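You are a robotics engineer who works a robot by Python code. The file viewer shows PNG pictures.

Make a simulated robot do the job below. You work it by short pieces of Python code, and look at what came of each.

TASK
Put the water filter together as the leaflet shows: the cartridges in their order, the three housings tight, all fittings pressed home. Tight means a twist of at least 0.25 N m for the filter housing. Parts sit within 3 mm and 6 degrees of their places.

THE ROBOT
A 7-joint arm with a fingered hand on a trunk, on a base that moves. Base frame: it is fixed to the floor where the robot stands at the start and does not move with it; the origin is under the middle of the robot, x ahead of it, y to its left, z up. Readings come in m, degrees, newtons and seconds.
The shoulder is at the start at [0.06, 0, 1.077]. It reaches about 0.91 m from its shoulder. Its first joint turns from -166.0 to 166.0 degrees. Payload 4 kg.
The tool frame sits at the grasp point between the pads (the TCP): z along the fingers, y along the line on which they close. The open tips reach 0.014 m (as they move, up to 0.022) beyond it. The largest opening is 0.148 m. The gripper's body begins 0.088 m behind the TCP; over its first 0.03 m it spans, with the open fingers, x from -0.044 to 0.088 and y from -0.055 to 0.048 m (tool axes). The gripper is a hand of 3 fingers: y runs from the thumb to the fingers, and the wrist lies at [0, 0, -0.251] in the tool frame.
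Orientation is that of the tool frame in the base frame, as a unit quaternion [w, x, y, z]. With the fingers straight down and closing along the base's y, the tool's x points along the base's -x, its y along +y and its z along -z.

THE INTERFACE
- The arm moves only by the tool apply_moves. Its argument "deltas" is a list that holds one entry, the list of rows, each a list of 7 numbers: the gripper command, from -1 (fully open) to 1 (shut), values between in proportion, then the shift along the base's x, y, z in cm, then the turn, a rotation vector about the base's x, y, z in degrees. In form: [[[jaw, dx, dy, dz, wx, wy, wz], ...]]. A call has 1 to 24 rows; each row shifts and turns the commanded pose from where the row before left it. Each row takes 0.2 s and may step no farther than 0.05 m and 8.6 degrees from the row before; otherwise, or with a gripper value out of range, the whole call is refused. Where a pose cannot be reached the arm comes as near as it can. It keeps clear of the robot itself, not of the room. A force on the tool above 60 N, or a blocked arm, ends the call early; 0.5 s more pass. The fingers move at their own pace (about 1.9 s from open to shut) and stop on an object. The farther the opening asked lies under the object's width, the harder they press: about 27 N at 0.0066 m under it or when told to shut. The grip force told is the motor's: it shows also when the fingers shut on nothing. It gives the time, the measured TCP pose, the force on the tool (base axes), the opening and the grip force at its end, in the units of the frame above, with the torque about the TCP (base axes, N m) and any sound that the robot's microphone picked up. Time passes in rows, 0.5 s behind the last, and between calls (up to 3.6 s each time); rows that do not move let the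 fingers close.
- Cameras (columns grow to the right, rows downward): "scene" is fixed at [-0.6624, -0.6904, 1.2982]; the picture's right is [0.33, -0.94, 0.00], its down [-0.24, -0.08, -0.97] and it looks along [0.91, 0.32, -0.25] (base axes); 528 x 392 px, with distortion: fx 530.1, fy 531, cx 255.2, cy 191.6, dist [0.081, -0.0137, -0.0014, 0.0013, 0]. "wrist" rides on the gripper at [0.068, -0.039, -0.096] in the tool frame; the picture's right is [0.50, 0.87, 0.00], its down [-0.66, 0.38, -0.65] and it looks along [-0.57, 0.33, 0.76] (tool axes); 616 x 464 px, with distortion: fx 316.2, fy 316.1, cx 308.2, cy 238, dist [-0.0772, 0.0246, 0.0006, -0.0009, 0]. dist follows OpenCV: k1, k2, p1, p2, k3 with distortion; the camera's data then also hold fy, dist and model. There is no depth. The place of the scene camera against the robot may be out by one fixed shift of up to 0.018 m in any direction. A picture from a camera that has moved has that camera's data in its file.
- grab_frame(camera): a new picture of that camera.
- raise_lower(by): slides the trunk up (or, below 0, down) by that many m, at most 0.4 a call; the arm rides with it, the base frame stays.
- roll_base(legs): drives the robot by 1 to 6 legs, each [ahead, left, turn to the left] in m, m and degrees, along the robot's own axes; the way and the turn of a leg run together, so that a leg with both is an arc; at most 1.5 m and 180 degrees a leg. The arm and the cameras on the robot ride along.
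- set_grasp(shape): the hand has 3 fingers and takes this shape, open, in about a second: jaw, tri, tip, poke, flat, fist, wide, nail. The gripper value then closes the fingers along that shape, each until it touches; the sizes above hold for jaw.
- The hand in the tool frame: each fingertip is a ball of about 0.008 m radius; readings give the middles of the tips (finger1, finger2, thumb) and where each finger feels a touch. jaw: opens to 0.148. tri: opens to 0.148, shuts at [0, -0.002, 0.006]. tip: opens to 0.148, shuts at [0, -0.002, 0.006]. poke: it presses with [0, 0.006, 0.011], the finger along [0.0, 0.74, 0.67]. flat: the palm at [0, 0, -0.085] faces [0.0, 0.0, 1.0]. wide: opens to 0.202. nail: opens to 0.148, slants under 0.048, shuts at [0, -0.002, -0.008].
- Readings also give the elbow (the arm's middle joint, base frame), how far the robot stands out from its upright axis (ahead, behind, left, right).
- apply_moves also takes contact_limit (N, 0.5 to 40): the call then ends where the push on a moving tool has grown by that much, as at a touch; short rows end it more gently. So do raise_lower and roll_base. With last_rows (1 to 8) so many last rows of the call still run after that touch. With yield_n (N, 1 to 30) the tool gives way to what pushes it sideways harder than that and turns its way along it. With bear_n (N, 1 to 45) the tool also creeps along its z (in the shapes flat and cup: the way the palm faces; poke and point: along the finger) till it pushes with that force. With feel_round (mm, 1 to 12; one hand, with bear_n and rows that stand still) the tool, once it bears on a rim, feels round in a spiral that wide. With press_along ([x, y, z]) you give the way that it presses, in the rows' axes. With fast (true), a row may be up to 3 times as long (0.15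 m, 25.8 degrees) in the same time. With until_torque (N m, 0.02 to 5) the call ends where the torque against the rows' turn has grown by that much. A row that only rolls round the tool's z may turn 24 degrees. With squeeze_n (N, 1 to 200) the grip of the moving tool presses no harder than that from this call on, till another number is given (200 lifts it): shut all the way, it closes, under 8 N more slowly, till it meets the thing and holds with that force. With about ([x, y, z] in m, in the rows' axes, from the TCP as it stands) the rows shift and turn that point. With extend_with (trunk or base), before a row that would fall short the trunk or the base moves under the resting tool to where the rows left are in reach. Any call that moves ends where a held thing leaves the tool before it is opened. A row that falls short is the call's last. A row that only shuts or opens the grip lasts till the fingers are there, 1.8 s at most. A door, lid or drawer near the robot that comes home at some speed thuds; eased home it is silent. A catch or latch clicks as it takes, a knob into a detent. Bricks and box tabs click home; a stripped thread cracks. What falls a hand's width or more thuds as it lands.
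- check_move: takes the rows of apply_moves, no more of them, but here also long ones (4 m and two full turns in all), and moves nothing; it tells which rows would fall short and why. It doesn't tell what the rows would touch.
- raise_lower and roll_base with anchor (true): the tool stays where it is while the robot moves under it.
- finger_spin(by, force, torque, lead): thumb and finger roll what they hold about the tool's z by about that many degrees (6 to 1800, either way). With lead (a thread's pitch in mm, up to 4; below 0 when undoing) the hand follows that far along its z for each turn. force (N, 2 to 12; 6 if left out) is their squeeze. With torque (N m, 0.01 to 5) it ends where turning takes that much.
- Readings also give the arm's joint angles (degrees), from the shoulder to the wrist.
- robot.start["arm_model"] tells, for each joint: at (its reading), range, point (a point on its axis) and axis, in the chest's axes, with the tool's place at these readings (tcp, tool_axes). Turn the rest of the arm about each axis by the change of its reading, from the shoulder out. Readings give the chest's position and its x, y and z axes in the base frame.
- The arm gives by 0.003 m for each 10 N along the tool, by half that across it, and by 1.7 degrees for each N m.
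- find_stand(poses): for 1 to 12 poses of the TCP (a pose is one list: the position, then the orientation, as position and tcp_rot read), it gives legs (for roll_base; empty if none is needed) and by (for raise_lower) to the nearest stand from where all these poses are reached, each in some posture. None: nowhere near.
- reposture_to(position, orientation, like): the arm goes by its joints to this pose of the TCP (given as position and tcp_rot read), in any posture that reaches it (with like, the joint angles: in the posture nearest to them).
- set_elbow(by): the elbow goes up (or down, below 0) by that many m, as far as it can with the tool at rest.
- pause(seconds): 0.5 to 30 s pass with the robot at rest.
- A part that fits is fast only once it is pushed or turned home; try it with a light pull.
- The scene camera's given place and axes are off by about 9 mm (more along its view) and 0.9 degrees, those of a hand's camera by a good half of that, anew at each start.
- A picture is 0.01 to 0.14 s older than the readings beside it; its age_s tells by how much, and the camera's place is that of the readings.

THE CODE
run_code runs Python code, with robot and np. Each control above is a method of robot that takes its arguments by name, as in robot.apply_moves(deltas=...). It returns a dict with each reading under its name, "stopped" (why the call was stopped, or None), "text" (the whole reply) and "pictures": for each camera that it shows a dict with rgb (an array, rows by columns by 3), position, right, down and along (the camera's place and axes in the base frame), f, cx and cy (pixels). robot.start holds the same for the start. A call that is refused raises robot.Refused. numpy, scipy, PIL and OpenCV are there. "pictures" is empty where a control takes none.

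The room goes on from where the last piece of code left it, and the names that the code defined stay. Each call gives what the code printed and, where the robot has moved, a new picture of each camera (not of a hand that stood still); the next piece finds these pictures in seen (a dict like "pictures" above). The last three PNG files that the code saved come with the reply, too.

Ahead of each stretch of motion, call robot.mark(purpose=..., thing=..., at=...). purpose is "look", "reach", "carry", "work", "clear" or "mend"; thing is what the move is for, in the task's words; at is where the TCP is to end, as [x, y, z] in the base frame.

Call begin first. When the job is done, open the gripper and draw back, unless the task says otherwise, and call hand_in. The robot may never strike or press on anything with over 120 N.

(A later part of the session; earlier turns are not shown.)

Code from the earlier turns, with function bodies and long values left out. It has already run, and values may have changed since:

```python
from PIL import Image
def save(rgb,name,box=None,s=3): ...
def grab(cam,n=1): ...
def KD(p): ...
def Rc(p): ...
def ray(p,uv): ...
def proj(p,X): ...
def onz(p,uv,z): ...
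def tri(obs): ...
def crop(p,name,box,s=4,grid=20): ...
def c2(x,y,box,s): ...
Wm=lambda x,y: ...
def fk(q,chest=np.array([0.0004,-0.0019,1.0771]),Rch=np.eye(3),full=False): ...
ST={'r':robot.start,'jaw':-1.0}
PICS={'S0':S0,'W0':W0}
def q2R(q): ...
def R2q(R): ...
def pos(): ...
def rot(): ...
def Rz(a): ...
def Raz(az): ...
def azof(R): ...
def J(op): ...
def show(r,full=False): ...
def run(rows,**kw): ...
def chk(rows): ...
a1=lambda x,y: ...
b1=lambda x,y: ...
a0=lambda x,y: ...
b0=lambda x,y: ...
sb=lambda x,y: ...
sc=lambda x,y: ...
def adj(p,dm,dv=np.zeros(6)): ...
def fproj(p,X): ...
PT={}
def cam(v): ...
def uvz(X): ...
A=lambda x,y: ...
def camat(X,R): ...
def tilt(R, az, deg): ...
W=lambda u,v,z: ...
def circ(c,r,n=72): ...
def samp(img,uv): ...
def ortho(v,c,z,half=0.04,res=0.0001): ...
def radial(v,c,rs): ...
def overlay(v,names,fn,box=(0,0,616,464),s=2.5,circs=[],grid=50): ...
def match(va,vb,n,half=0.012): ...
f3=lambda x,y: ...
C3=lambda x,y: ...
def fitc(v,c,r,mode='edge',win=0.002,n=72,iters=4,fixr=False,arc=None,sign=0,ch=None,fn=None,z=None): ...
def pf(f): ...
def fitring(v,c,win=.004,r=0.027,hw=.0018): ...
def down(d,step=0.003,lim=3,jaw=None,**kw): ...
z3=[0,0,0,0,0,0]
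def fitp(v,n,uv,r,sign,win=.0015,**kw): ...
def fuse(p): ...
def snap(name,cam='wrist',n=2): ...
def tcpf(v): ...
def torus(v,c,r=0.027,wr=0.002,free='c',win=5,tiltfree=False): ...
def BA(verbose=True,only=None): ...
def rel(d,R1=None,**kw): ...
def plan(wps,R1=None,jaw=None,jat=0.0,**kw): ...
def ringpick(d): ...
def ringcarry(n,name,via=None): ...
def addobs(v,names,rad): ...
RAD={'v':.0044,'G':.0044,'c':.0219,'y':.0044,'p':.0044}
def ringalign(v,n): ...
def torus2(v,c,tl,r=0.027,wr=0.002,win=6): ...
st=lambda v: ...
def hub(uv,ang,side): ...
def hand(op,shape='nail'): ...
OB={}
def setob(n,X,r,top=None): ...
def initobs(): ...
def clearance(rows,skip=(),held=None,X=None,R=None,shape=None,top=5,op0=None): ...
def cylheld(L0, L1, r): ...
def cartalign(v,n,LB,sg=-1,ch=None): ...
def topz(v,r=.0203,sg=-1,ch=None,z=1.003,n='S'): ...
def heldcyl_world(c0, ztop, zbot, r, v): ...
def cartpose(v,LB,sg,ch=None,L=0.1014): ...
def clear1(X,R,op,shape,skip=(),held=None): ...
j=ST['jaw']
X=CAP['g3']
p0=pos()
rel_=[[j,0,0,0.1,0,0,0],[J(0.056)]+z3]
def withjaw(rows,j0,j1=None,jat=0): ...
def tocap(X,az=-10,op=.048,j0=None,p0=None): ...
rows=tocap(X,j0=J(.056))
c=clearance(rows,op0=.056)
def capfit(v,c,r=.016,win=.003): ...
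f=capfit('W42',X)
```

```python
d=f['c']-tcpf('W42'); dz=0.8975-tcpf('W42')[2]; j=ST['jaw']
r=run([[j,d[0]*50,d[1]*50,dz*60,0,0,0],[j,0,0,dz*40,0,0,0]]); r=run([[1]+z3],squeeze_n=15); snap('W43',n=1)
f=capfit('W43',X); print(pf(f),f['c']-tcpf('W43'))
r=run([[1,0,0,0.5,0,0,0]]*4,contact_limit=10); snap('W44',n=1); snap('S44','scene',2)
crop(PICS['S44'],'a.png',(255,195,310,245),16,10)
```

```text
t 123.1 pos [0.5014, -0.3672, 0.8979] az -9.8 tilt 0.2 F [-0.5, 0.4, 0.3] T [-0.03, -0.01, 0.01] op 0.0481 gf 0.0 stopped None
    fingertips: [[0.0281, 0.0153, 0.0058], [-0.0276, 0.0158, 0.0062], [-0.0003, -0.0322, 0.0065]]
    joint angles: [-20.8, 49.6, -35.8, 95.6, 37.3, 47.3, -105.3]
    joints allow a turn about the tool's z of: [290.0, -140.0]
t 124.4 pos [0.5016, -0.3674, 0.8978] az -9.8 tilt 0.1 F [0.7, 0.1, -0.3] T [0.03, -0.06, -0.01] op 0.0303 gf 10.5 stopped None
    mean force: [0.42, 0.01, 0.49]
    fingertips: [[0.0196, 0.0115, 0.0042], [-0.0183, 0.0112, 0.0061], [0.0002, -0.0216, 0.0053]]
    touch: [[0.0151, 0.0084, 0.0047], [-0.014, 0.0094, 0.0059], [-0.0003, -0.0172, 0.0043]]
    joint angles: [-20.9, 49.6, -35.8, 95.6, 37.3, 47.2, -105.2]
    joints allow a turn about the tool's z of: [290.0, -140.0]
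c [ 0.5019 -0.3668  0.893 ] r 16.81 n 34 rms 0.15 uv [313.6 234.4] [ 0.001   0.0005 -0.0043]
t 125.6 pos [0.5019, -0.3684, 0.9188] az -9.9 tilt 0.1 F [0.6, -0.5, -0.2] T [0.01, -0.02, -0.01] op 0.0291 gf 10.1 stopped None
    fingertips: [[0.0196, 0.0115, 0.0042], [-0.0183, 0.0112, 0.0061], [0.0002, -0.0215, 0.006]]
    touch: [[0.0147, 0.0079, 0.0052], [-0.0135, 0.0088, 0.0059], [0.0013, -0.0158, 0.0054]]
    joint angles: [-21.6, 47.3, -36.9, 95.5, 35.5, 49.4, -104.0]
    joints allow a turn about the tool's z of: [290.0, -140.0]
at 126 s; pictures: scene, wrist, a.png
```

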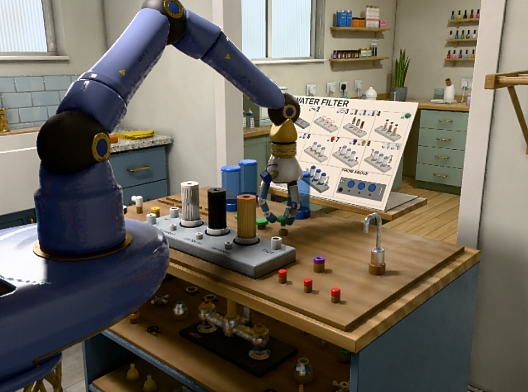

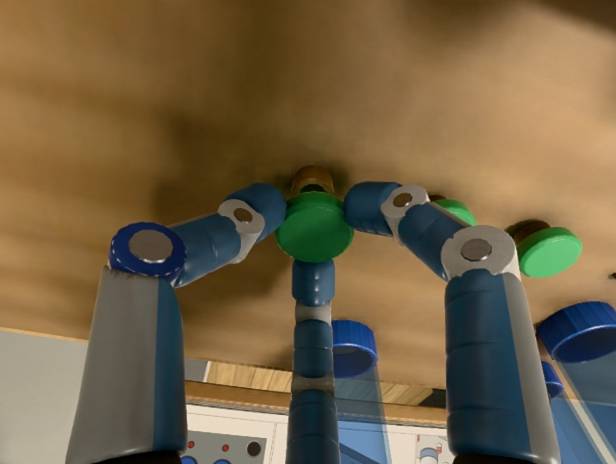

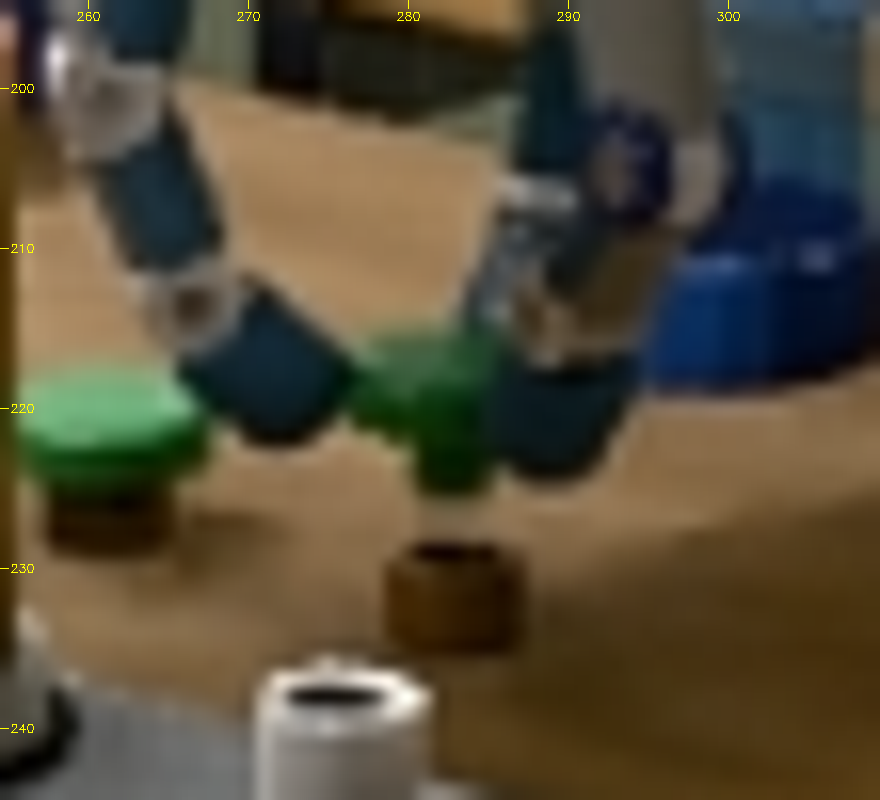

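```python
def capcarry(n,cart,az=-10):
    T=PT['sp'+n]; p0=pos(); H=np.r_[cylheld(.003,.0115,.017),[[0,0,.017,.0065]]]
    rows=plan([[p0[0],p0[1],1.0],[T[0]+.07,T[1]-.02,1.06],[T[0],T[1],1.055],[T[0],T[1],1.04]],Raz(az),v=0.04,rad=.04); print(len(rows),chk(rows)); c=clearance(rows,held=H,skip=['table']); assert c>.003
    robot.mark(purpose='carry',thing='green cap',at=[float(T[0]),float(T[1]),1.014])
    return run(rows)
def capalign(v,n,sg=0,ch=None):
    t=tcpf(v); az=azof(PICS[v]['Rt'])+180
    fc=capfit(v,[t[0],t[1],t[2]-.0045],r=.0168); print('cap',pf(fc),fc['c']-t)
    addobs(v,['vS','vC','vM'],RAD); BA(False)
    ft=fitc(v,[*PT['sp'+n][:2],1.0018],.0202,sign=sg,ch=ch,win=.002,arc=(az+50,az+310)); print('cart',pf(ft),ft['c']-PT['sp'+n])
    overlay(v,[],'a.png',(230,120,400,290),7,circs=[(fc['c'],fc['r']),(ft['c'],ft['r']),(ft['c'],.007)],grid=20)
    return fc,ft
OB.pop('g3'); r=capcarry('M','orange'); snap('W45',n=2); fc,ft=capalign('W45','M')
```

```text
9 every row is in reach
clearance mm: orange 15 (held, row 9), g2 37 (f1tip, row 1), black 54 (f1tip, row 9), h3 60 (f2prox, row 1), plate 82 (f1mid, row 1)
t 127.9 pos [0.3549, -0.3258, 1.0396] az -10.2 tilt 0.1 F [0.1, 0.3, 0.0] T [0.0, 0.02, 0.01] op 0.029 gf 10.7 stopped None
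    fingertips: [[0.0196, 0.0115, 0.0042], [-0.0183, 0.0112, 0.0061], [0.0002, -0.0215, 0.006]]
    touch: [[0.0146, 0.0079, 0.0049], [-0.0137, 0.0087, 0.006], [0.0001, -0.0174, 0.0062]]
    joint angles: [-38.1, 13.1, -52.4, 123.5, 13.7, 49.4, -95.9]
    joints allow a turn about the tool's z of: [320.0, -80.0]
cap c [ 0.3561 -0.3254  1.0347] r 16.63 n 34 rms 0.12 uv [313.5 234.3] [ 0.0008  0.0003 -0.0045]
  + vS c [ 0.3789 -0.1388  0.9127] r 4.24 n 72 rms 0.16 uv [569.3 117. ] [ 0.4 -0.1  0. ]
  + vC c [ 0.3426 -0.2212  0.9127] r 4.29 n 72 rms 0.11 uv [461.9  81.9] [ 0.4 -0.1  0. ]
  + vM c [ 0.3064 -0.3037  0.9127] r 4.35 n 72 rms 0.14 uv [333.5  43.2] [ 0.4 -0.2  0. ]
BA cost 49.9, largest change h2 0.1 mm w [-1.1 -5.4 -7.2] [-0.48 -0.15 -0.42]
cart c [ 0.3541 -0.3277  1.0018] r 21.87 n 13 rms 0.16 uv [307.7 190.1] [-0.0033 -0.0016  0.0746]
at 128 s; pictures: scene, wrist, a.png
```

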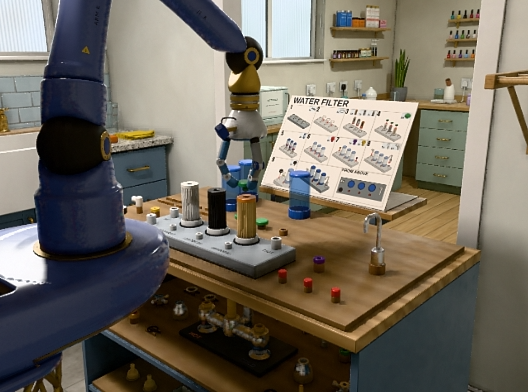

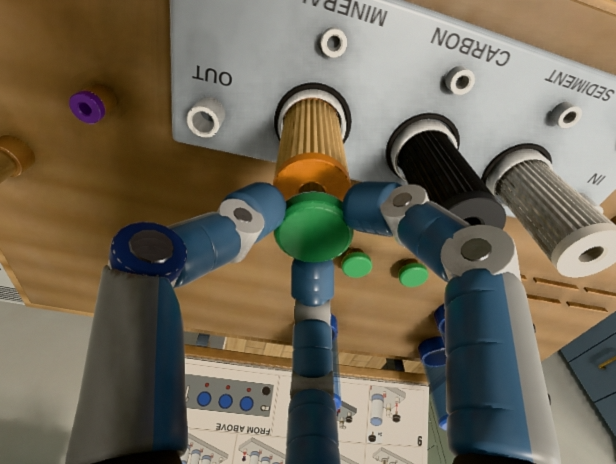

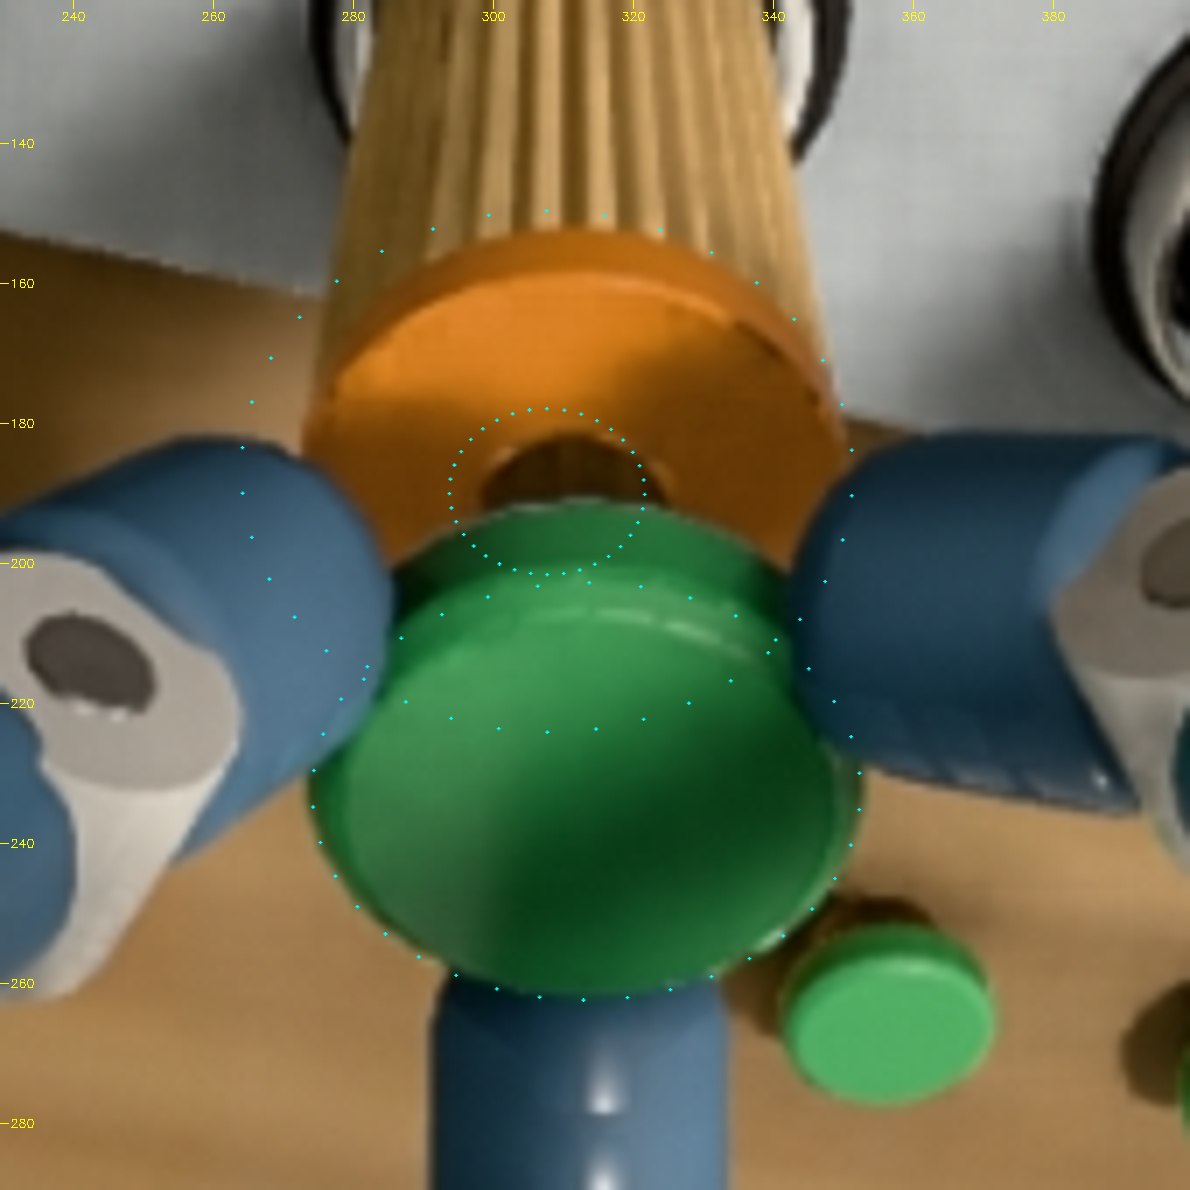

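```python
def bore(v,n):
    az=azof(PICS[v]['Rt'])+180
    f=fitc(v,[*PT['sp'+n][:2],1.0005],.007,sign=1,win=.002,arc=(az-60,az+60),fixr=True); print('bore',pf(f),f['c']-PT['sp'+n]); return f
fb=bore('W45','M'); d=(fb['c']+PT['spM'])/2-fc['c']; print(d); assert np.hypot(*d[:2])<.003
j=ST['jaw']
r=run([[j,d[0]*100,d[1]*100,-0.8,0,0,0]]+[[j,0,0,-0.25,0,0,0]]*8,contact_limit=5); print('disc underside',pos()[2]-.0115)
```

```text
bore c [ 0.3574 -0.3264  1.0005] r 7.00 n 24 rms 0.17 uv [311.3 193.7] [ 0.     -0.0003  0.0733]
[ 0.0014 -0.0009 -0.0708]
t 130.5 pos [0.3582, -0.3264, 1.0142] az -10.2 tilt 0.1 F [-0.9, -0.1, 1.9] T [0.0, -0.02, 0.02] op 0.0294 gf 13.7 stopped stopped in row 9: the force on the tool changed by as much as was asked; the commanded pose now lies on the row's line, as far along as the tool got
    fingertips: [[0.0191, 0.0107, 0.0055], [-0.0183, 0.0112, 0.0061], [0.0002, -0.0217, 0.0053]]
    touch: [[0.0155, 0.0093, 0.0064], [-0.0151, 0.0093, 0.0068], [-0.0001, -0.0156, 0.0048]]
    joint angles: [-34.8, 16.9, -49.6, 124.5, 17.9, 45.9, -99.5]
    joints allow a turn about the tool's z of: [320.0, -80.0]
    stopped in row 9: the force on the tool changed by as much as was asked; the commanded pose now lies on the row's line, as far along as the tool got
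disc underside 1.0027
at 130 s; pictures: scene, wrist
```

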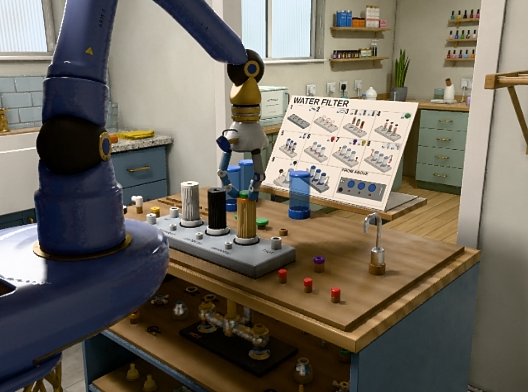

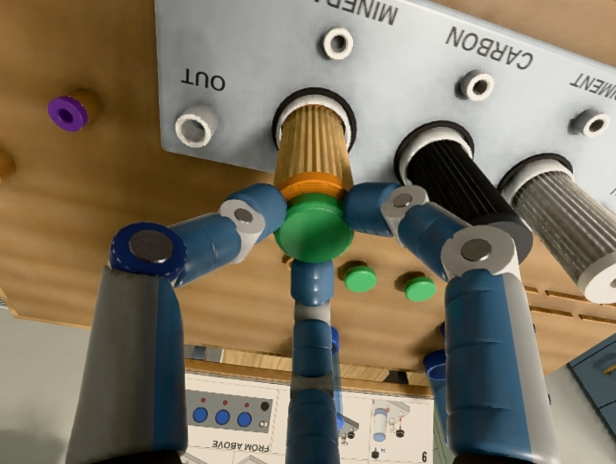

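```python
robot.mark(purpose='work',thing='green cap',at=[0.358,-0.326,1.012])
snap('W46',n=1)
r=run([[j,0,0,-0.3,0,0,0]]*2+[[j]+z3]*4,bear_n=25); snap('W47',n=1); F_=r['wrist_force'][2]
r=run([[j,0,0,F_*0.03/2,0,0,0]]*2+[[j,0,0,0.25,0,0,0]]*2+[[j]+z3]*2); snap('W48',n=1)
ims=[crop(PICS[k],'t.png',(260,70,370,275),4.5,20) for k in ('W46','W47','W48')]; Image.fromarray(np.hstack(ims)).save('a.png'); os.remove('t.png') if 'os' in globals() else None
```

```text
t 131.8 pos [0.359, -0.3273, 1.0131] az -10.3 tilt 0.3 F [0.3, 0.2, 24.6] T [0.09, -0.14, -0.06] op 0.0315 gf 15.7 stopped None
    mean force: [-0.52, 0.88, 26.18]
    fingertips: [[0.0199, 0.0103, 0.004], [-0.0182, 0.0097, 0.0046], [0.0002, -0.0217, 0.0053]]
    touch: [[0.0183, 0.0078, 0.0088], [-0.0147, 0.0103, 0.0117], [0.0003, -0.0169, 0.0065]]
    joint angles: [-34.0, 17.1, -49.0, 124.6, 18.7, 45.5, -100.1]
    joints allow a turn about the tool's z of: [320.0, -80.0]
t 133.1 pos [0.3588, -0.3269, 1.0174] az -10.2 tilt 0.2 F [-0.3, 0.1, -1.1] T [0.01, 0.0, 0.02] op 0.0291 gf 10.2 stopped None
    mean force: [-0.04, 0.35, -0.26]
    fingertips: [[0.0197, 0.0112, 0.0054], [-0.0182, 0.0097, 0.0046], [0.0002, -0.0208, 0.0052]]
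    touch: [[0.0149, 0.0091, 0.0058], [-0.0151, 0.0081, 0.0045], [0.0001, -0.0162, 0.0064]]
    joint angles: [-34.7, 16.4, -49.4, 124.3, 17.2, 46.3, -98.9]
    joints allow a turn about the tool's z of: [320.0, -80.0]
at 133 s; pictures: scene, wrist, t.png, a.png
```

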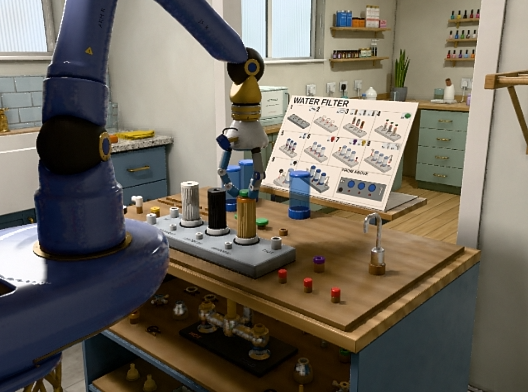

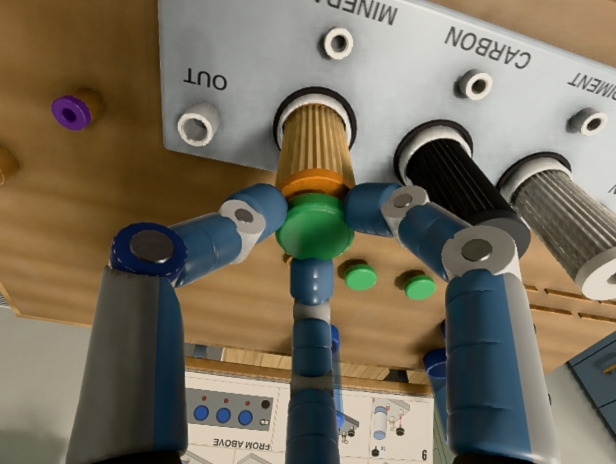

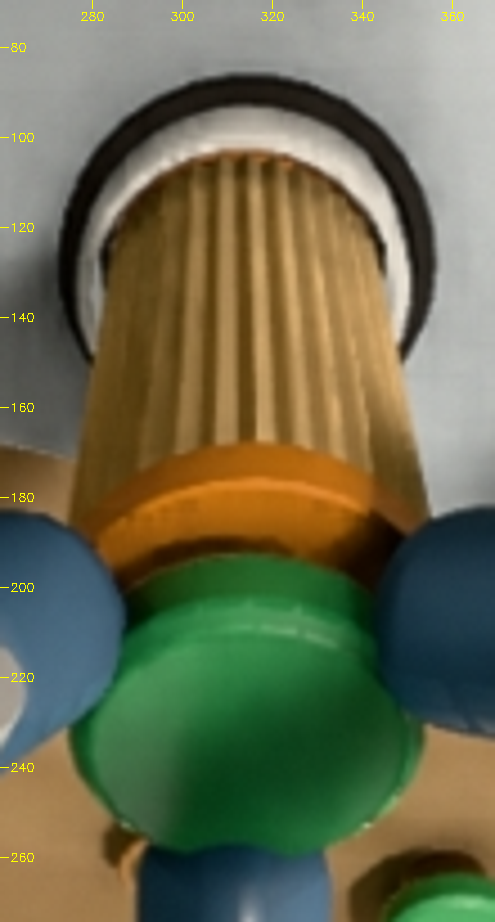

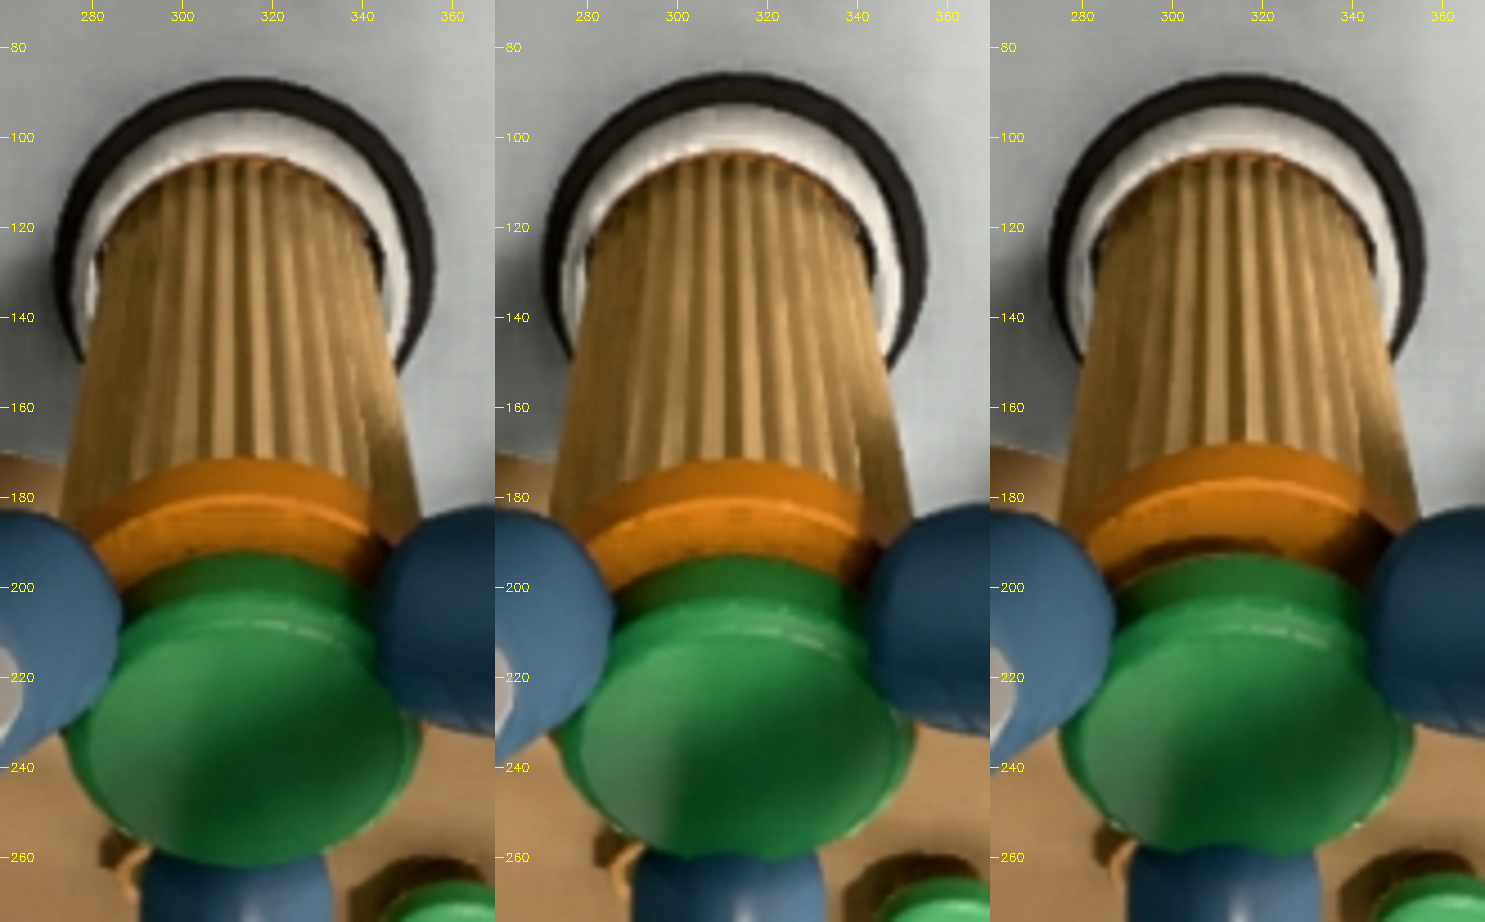

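```python
import os
def side(ims,fn='a.png'): Image.fromarray(np.hstack(ims)).save(fn)
def cropa(p,box,s,grid=20):
    im=crop(p,'/tmp/t.png',box,s,grid); return im
for v in ('W43','W45','W46','W47','W48'):
    p=cam(v); t=tcpf(v); az=np.radians(azof(PICS[v]['Rt'])); e=-np.array([np.cos(az),np.sin(az),0])
    col=p['f32'][140:215,311:316].mean(1)
    g=np.linalg.norm(col[2:]-col[:-2],axis=1); pk=[i+141 for i in range(1,len(g)-1) if g[i]>g[i-1] and g[i]>=g[i+1] and g[i]>14]
    c=np.array([*PT['spM'][:2],0]); rowsz=[]
    for y in pk:
        d_=ray(p,(313.,float(y))); o=p['position']; zz=[]
        for rr in (.0201,.0167):
            cc=c if v!='W43' else np.array([.502,-.367,0])
            s=(rr-(o-cc)@e)/(d_@e); zz.append(round(float((o+s*d_)[2]),4))
        rowsz.append((y,zz))
    print(v,t[2].round(4),rowsz)
```

```text
W43 0.8973 [(188, [0.8879, 0.8826]), (190, [0.8894, 0.8841]), (192, [0.8908, 0.8856]), (201, [0.897, 0.8921])]
W45 1.0392 [(152, [0.9945, 0.9875]), (158, [1.0008, 0.9941]), (176, [1.0175, 1.0116]), (181, [1.0216, 1.016]), (190, [1.0286, 1.0233]), (201, [1.0364, 1.0314]), (206, [1.0397, 1.0349]), (208, [1.041, 1.0362])]
W46 1.0145 [(171, [0.994, 0.9879]), (179, [1.0005, 0.9947]), (182, [1.0028, 0.9972]), (192, [1.0101, 1.0049]), (201, [1.0162, 1.0112]), (207, [1.0199, 1.0152]), (209, [1.0212, 1.0165])]
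W47 1.013 [(171, [0.9945, 0.9885]), (180, [1.0016, 0.996]), (182, [1.0031, 0.9976]), (188, [1.0074, 1.0021]), (193, [1.0109, 1.0057]), (203, [1.0173, 1.0125]), (210, [1.0215, 1.017])]
W48 1.0179 [(168, [0.9952, 0.989]), (176, [1.0019, 0.9961]), (178, [1.0035, 0.9977]), (189, [1.0118, 1.0064]), (192, [1.0139, 1.0087]), (203, [1.0212, 1.0163]), (208, [1.0243, 1.0196]), (210, [1.0255, 1.0208])]
at 133 s; pictures: none, as the robot has not moved
```

```python
jo=J(0.040); jp=J(0.006)
r=run([[j,-.08,.05,-0.33,0,0,0],[jo]+z3,[jo,0,0,0.8,0,0,0],[jo,0,0,0.8,0,0,0],[jp]+z3])
r=run([[jp,0,0,-0.15,0,0,0]]*8,contact_limit=2); z0=pos()[2]
r=run([[jp,0,0,-0.3,0,0,0]]*2+[[jp]+z3]*4,bear_n=25); print(z0,pos()[2])
```

```text
t 136.8 pos [0.3573, -0.3263, 1.0305] az -10.2 tilt 0.2 F [0.2, -0.2, -0.6] T [-0.03, -0.01, 0.01] op 0.0064 gf 0.0 stopped None
    fingertips: [[0.0078, 0.0047, 0.0055], [-0.0084, 0.0038, 0.0054], [0.0005, -0.0096, 0.0053]]
    joint angles: [-35.8, 14.5, -50.2, 123.7, 14.9, 48.1, -96.9]
    joints allow a turn about the tool's z of: [320.0, -80.0]
t 138.2 pos [0.3574, -0.3265, 1.0265] az -10.2 tilt 0.3 F [0.0, 0.7, 0.6] T [0.01, -0.01, 0.0] op 0.0059 gf 0.0 stopped stopped in row 5: the force on the tool changed by as much as was asked; the commanded pose now lies on the row's line, as far along as the tool got
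    fingertips: [[0.01, 0.0052, 0.0061], [-0.0085, 0.0057, 0.0056], [-0.0001, -0.0093, 0.0063]]
    touch: [[0.0085, 0.0061, 0.0147], -, -]
    joint angles: [-35.4, 14.9, -49.8, 123.9, 15.4, 47.5, -97.3]
    joints allow a turn about the tool's z of: [320.0, -80.0]
    stopped in row 5: the force on the tool changed by as much as was asked; the commanded pose now lies on the row's line, as far along as the tool got
t 139.9 pos [0.3596, -0.3286, 1.0238] az -10.2 tilt 0.3 F [-1.9, -1.6, 19.5] T [-0.06, 0.04, 0.01] op 0.0086 gf 10.2 stopped None
    mean force: [-1.88, -0.39, 23.13]
    fingertips: [[0.006, 0.0033, 0.0026], [-0.006, 0.0048, 0.0029], [0.0003, -0.007, 0.0031]]
    touch: [-, -, [-0.0002, -0.0049, 0.0075]]
    joint angles: [-34.8, 15.5, -49.3, 124.0, 15.9, 46.9, -97.8]
    joints allow a turn about the tool's z of: [320.0, -80.0]
1.0265 1.0238
at 140 s; pictures: scene, wrist
```

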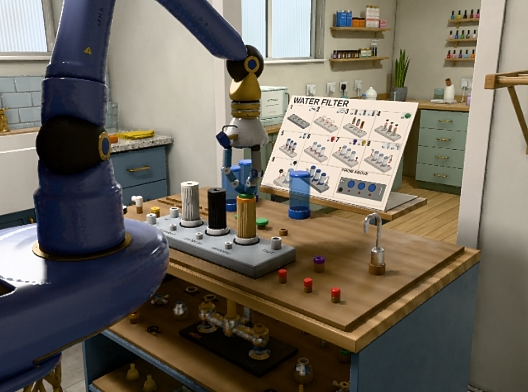

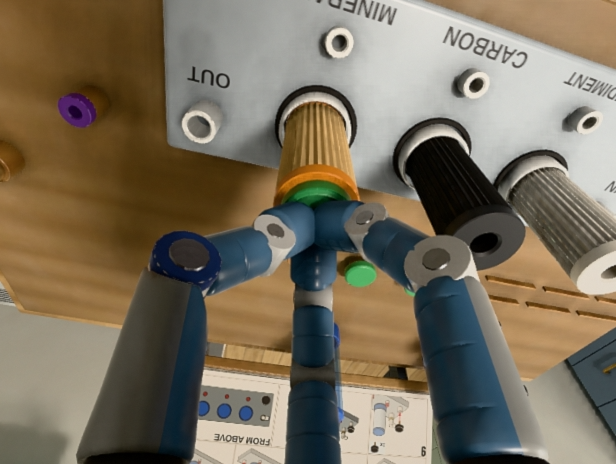

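```python
snap('W49',n=1)
robot.mark(purpose='clear',thing='green cap',at=[0.359,-0.327,1.05])
r=run([[jp,0,0,0.8,0,0,0],[jp,0,0,1.2,0,0,0],[J(.048),0,0,1.2,0,0,0]]+[[J(.048)]+z3]); snap('W50',n=3); snap('S50','scene',4)
side([cropa(PICS['W49'],(260,140,370,250),6),cropa(PICS['W50'],(260,140,370,250),6)])
crop(PICS['S50'],'b.png',(175,165,265,215),16,10)
```

```text
t 140.8 pos [0.3584, -0.3268, 1.0249] az -10.2 tilt 0.3 F [-0.6, 1.0, 3.7] T [0.01, 0.0, 0.02] op 0.0063 gf 0.1 stopped stopped in row 2: the held thing left the tool; the commanded pose is now the measured one
    fingertips: [[0.0085, 0.0043, 0.0047], [-0.0092, 0.0052, 0.0048], [-0.0008, -0.0098, 0.0048]]
    touch: [[0.0081, 0.0052, 0.0143], [-0.0076, 0.0051, 0.0148], [0.0007, -0.0117, 0.0151]]
    joint angles: [-35.1, 15.0, -49.3, 123.9, 15.2, 47.2, -97.0]
    joints allow a turn about the tool's z of: [320.0, -80.0]
    stopped in row 2: the held thing left the tool; the commanded pose is now the measured one
at 141 s; pictures: scene, wrist, t.png, a.png, b.png
```

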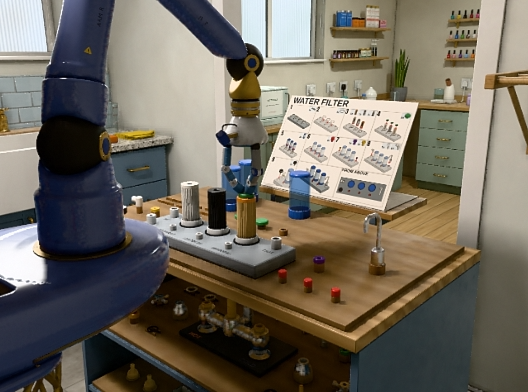

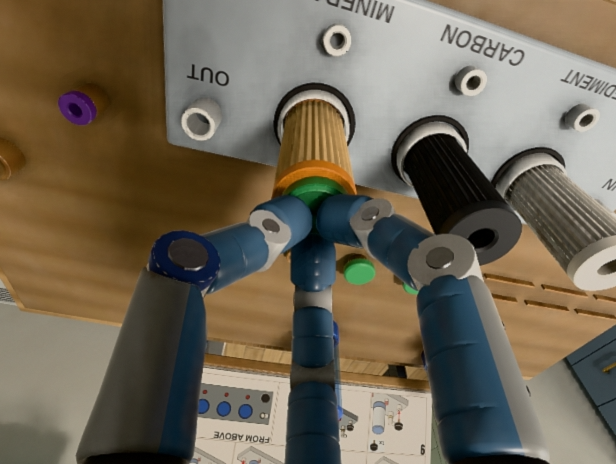

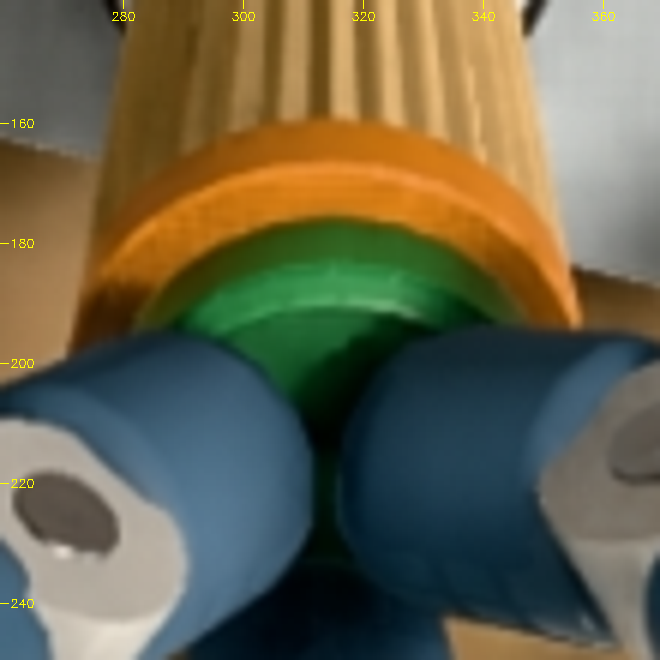

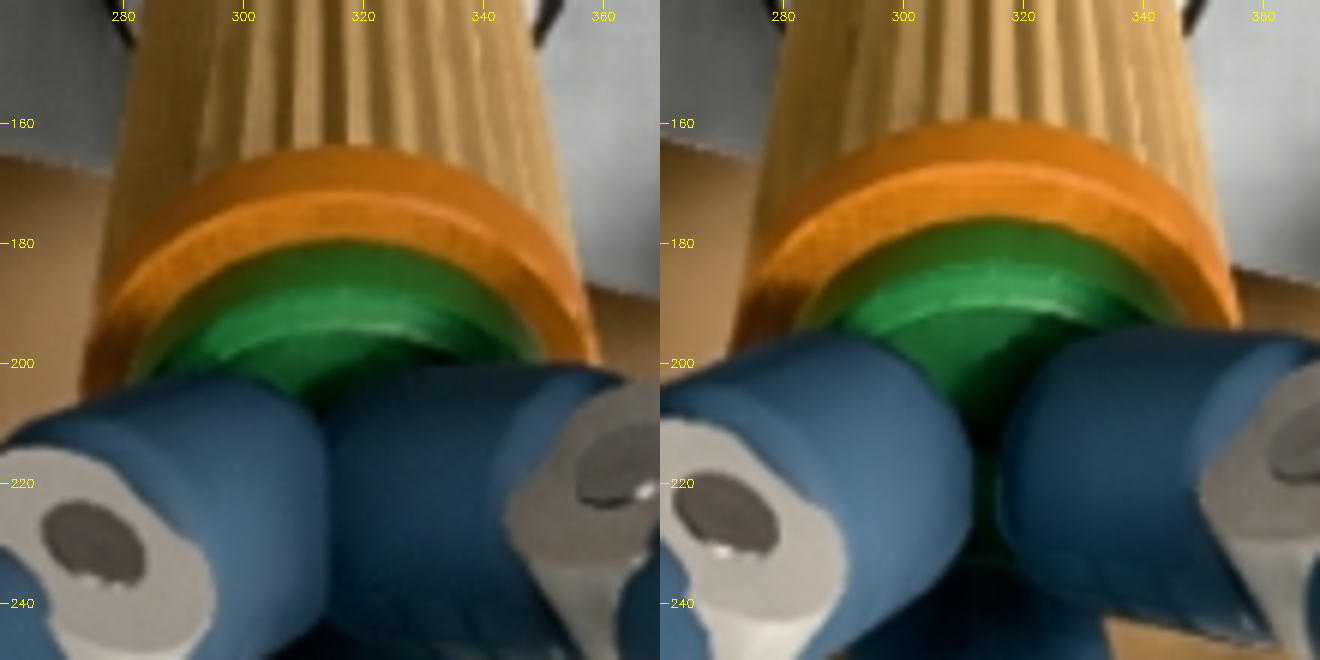

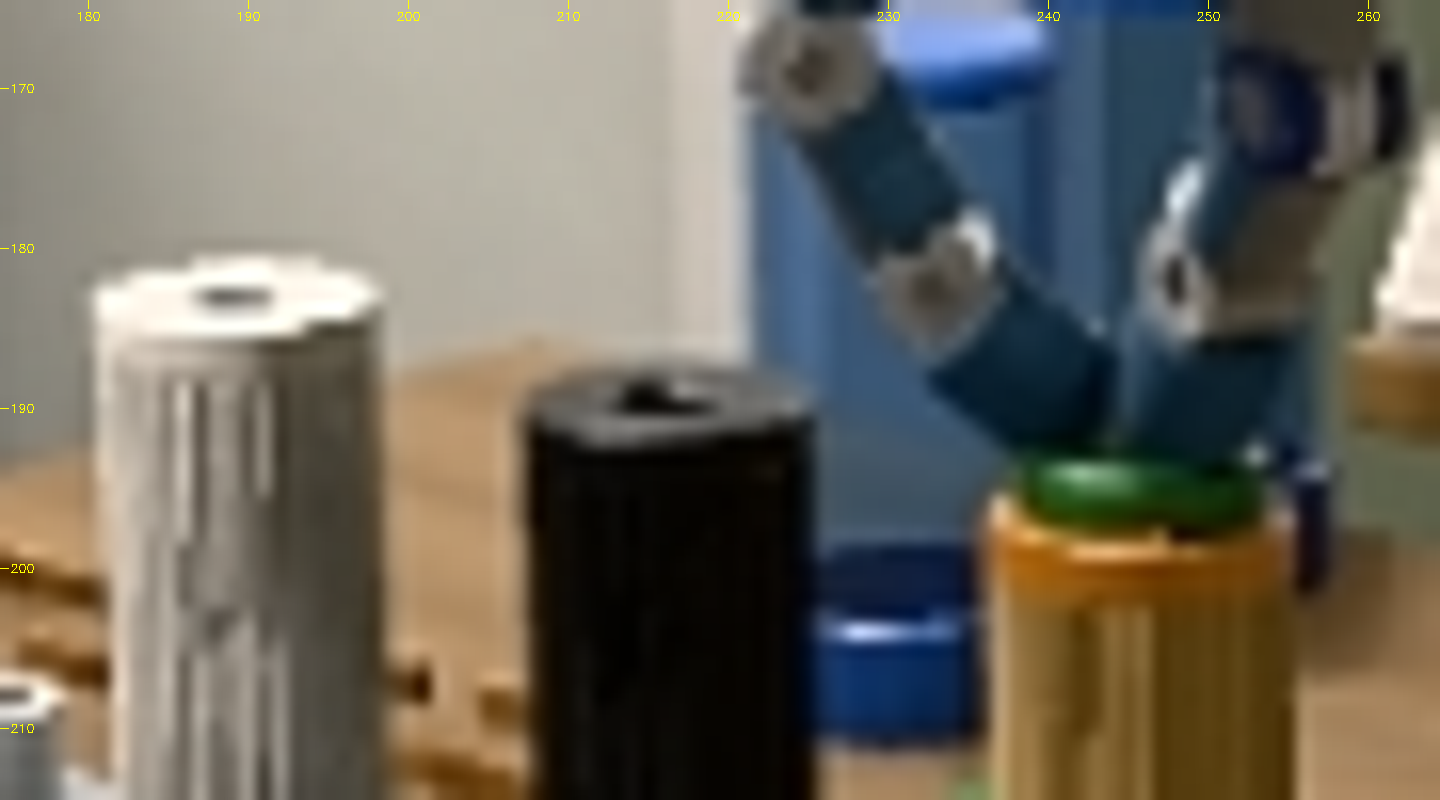

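```python
robot.mark(purpose='work',thing='green cap',at=[0.358,-0.326,1.018])
jo=J(.044)
r=run([[jo,-.05,.03,0.4,0,0,0],[jo]+z3,[jo,0,0,-0.7,0,0,0],[jo,0,0,-0.65,0,0,0],[1]+z3],squeeze_n=8); snap('W51',n=1)
r=run([[1,0,0,0.2,0,0,0]]*2+[[1]+z3]*2); snap('W52',n=1)
side([cropa(PICS[k],(260,70,370,275),4.5) for k in ('W51','W52')])
```

```text
t 143.5 pos [0.358, -0.3259, 1.0141] az -10.2 tilt 0.3 F [0.4, -0.1, 2.5] T [0.02, 0.0, 0.0] op 0.0293 gf 5.4 stopped None
    fingertips: [[0.0197, 0.0119, 0.0058], [-0.0198, 0.0111, 0.0057], [0.0002, -0.0214, 0.0052]]
    touch: [[0.0151, 0.0086, 0.0057], [-0.0151, 0.0092, 0.007], [0.0001, -0.0158, 0.0058]]
    joint angles: [-33.7, 16.2, -48.2, 124.8, 16.7, 45.4, -98.5]
    joints allow a turn about the tool's z of: [320.0, -80.0]
t 144.4 pos [0.3577, -0.3271, 1.0176] az -10.1 tilt 0.3 F [0.0, 0.4, -0.1] T [-0.02, 0.01, -0.01] op 0.0297 gf 5.5 stopped None
    mean force: [0.53, -0.33, -0.42]
    fingertips: [[0.0207, 0.0129, 0.0058], [-0.0186, 0.0105, 0.0072], [0.0004, -0.0223, 0.0061]]
    touch: [[0.0146, 0.0103, 0.005], [-0.0141, 0.0083, 0.0062], [-0.0002, -0.0165, 0.006]]
    joint angles: [-34.0, 15.7, -48.4, 124.6, 16.1, 45.9, -98.0]
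    joints allow a turn about the tool's z of: [320.0, -80.0]
at 144 s; pictures: scene, wrist, t.png, a.png
```

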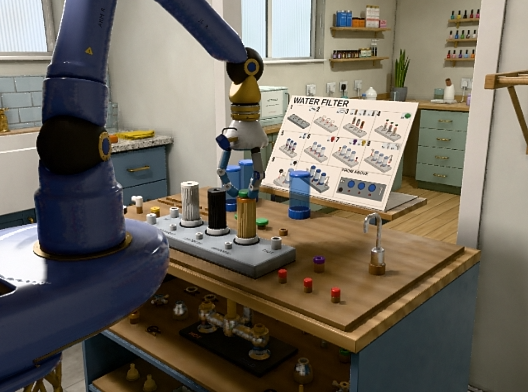

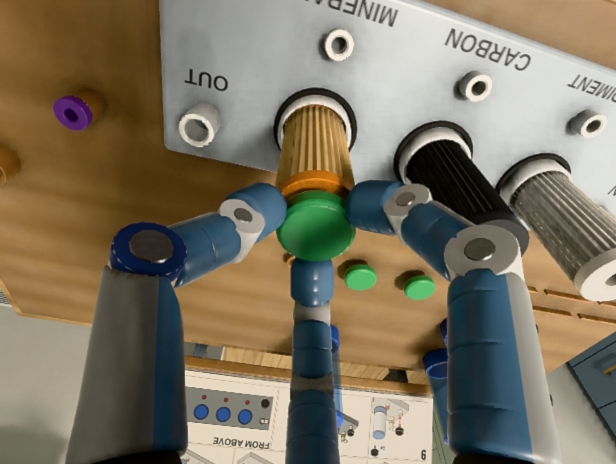

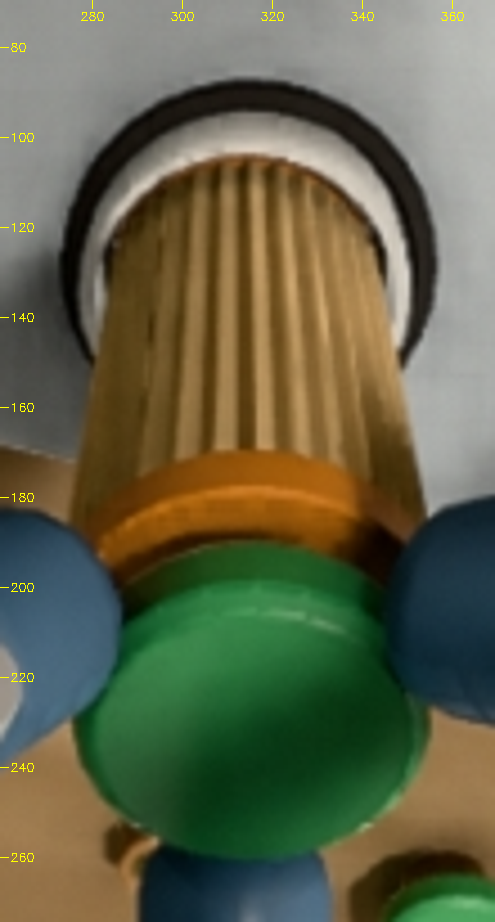

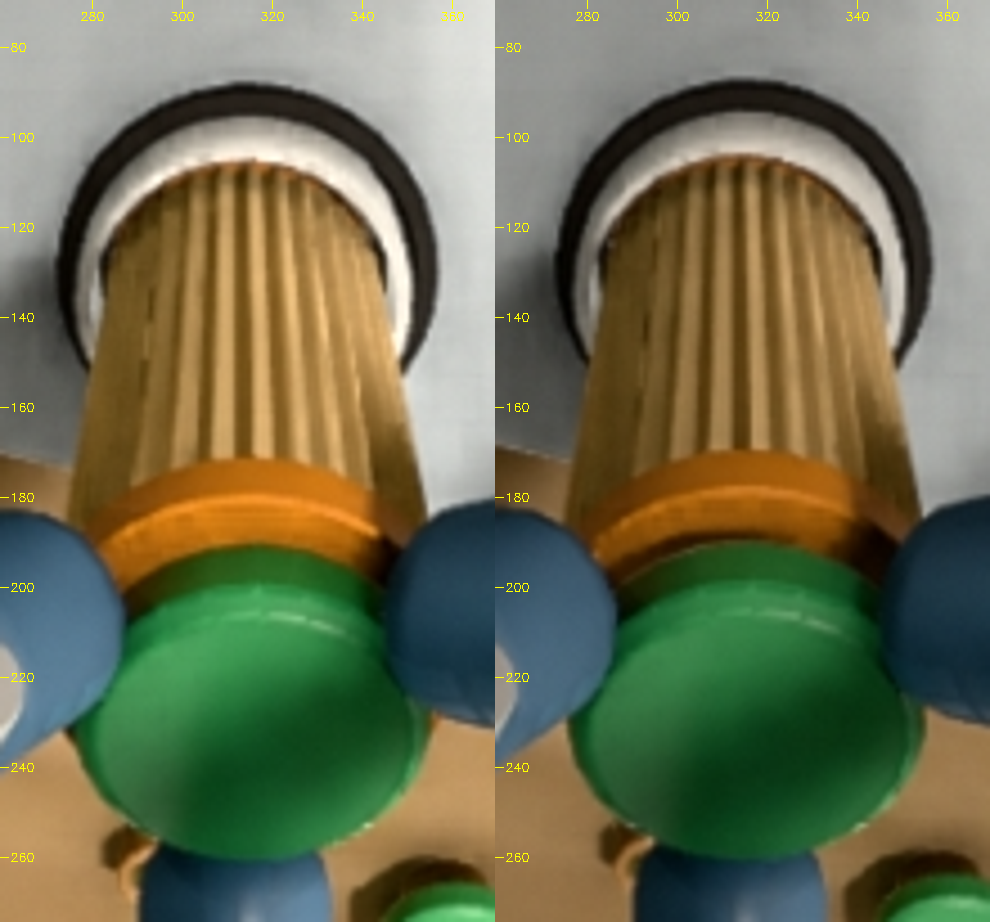

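```python
r=run([[1,0,0,0.25,0,0,0]]*2+[[1]+z3]*3); snap('W53',n=1)
side([cropa(PICS[k],(260,70,370,275),4.5) for k in ('W51','W52','W53')])
```

```text
t 145.5 pos [0.3578, -0.3259, 1.0241] az -10.2 tilt 0.2 F [0.5, 0.3, -0.4] T [0.0, -0.01, 0.0] op 0.0297 gf 5.8 stopped None
    mean force: [0.01, -0.37, 0.01]
    fingertips: [[0.0207, 0.0129, 0.0058], [-0.0186, 0.0105, 0.0072], [0.0004, -0.0223, 0.0061]]
    touch: [[0.0148, 0.0102, 0.0051], [-0.0147, 0.0076, 0.0059], [-0.0001, -0.015, 0.0066]]
    joint angles: [-34.5, 15.0, -48.8, 124.2, 15.2, 46.8, -97.1]
    joints allow a turn about the tool's z of: [320.0, -80.0]
at 146 s; pictures: scene, wrist, t.png, a.png
```

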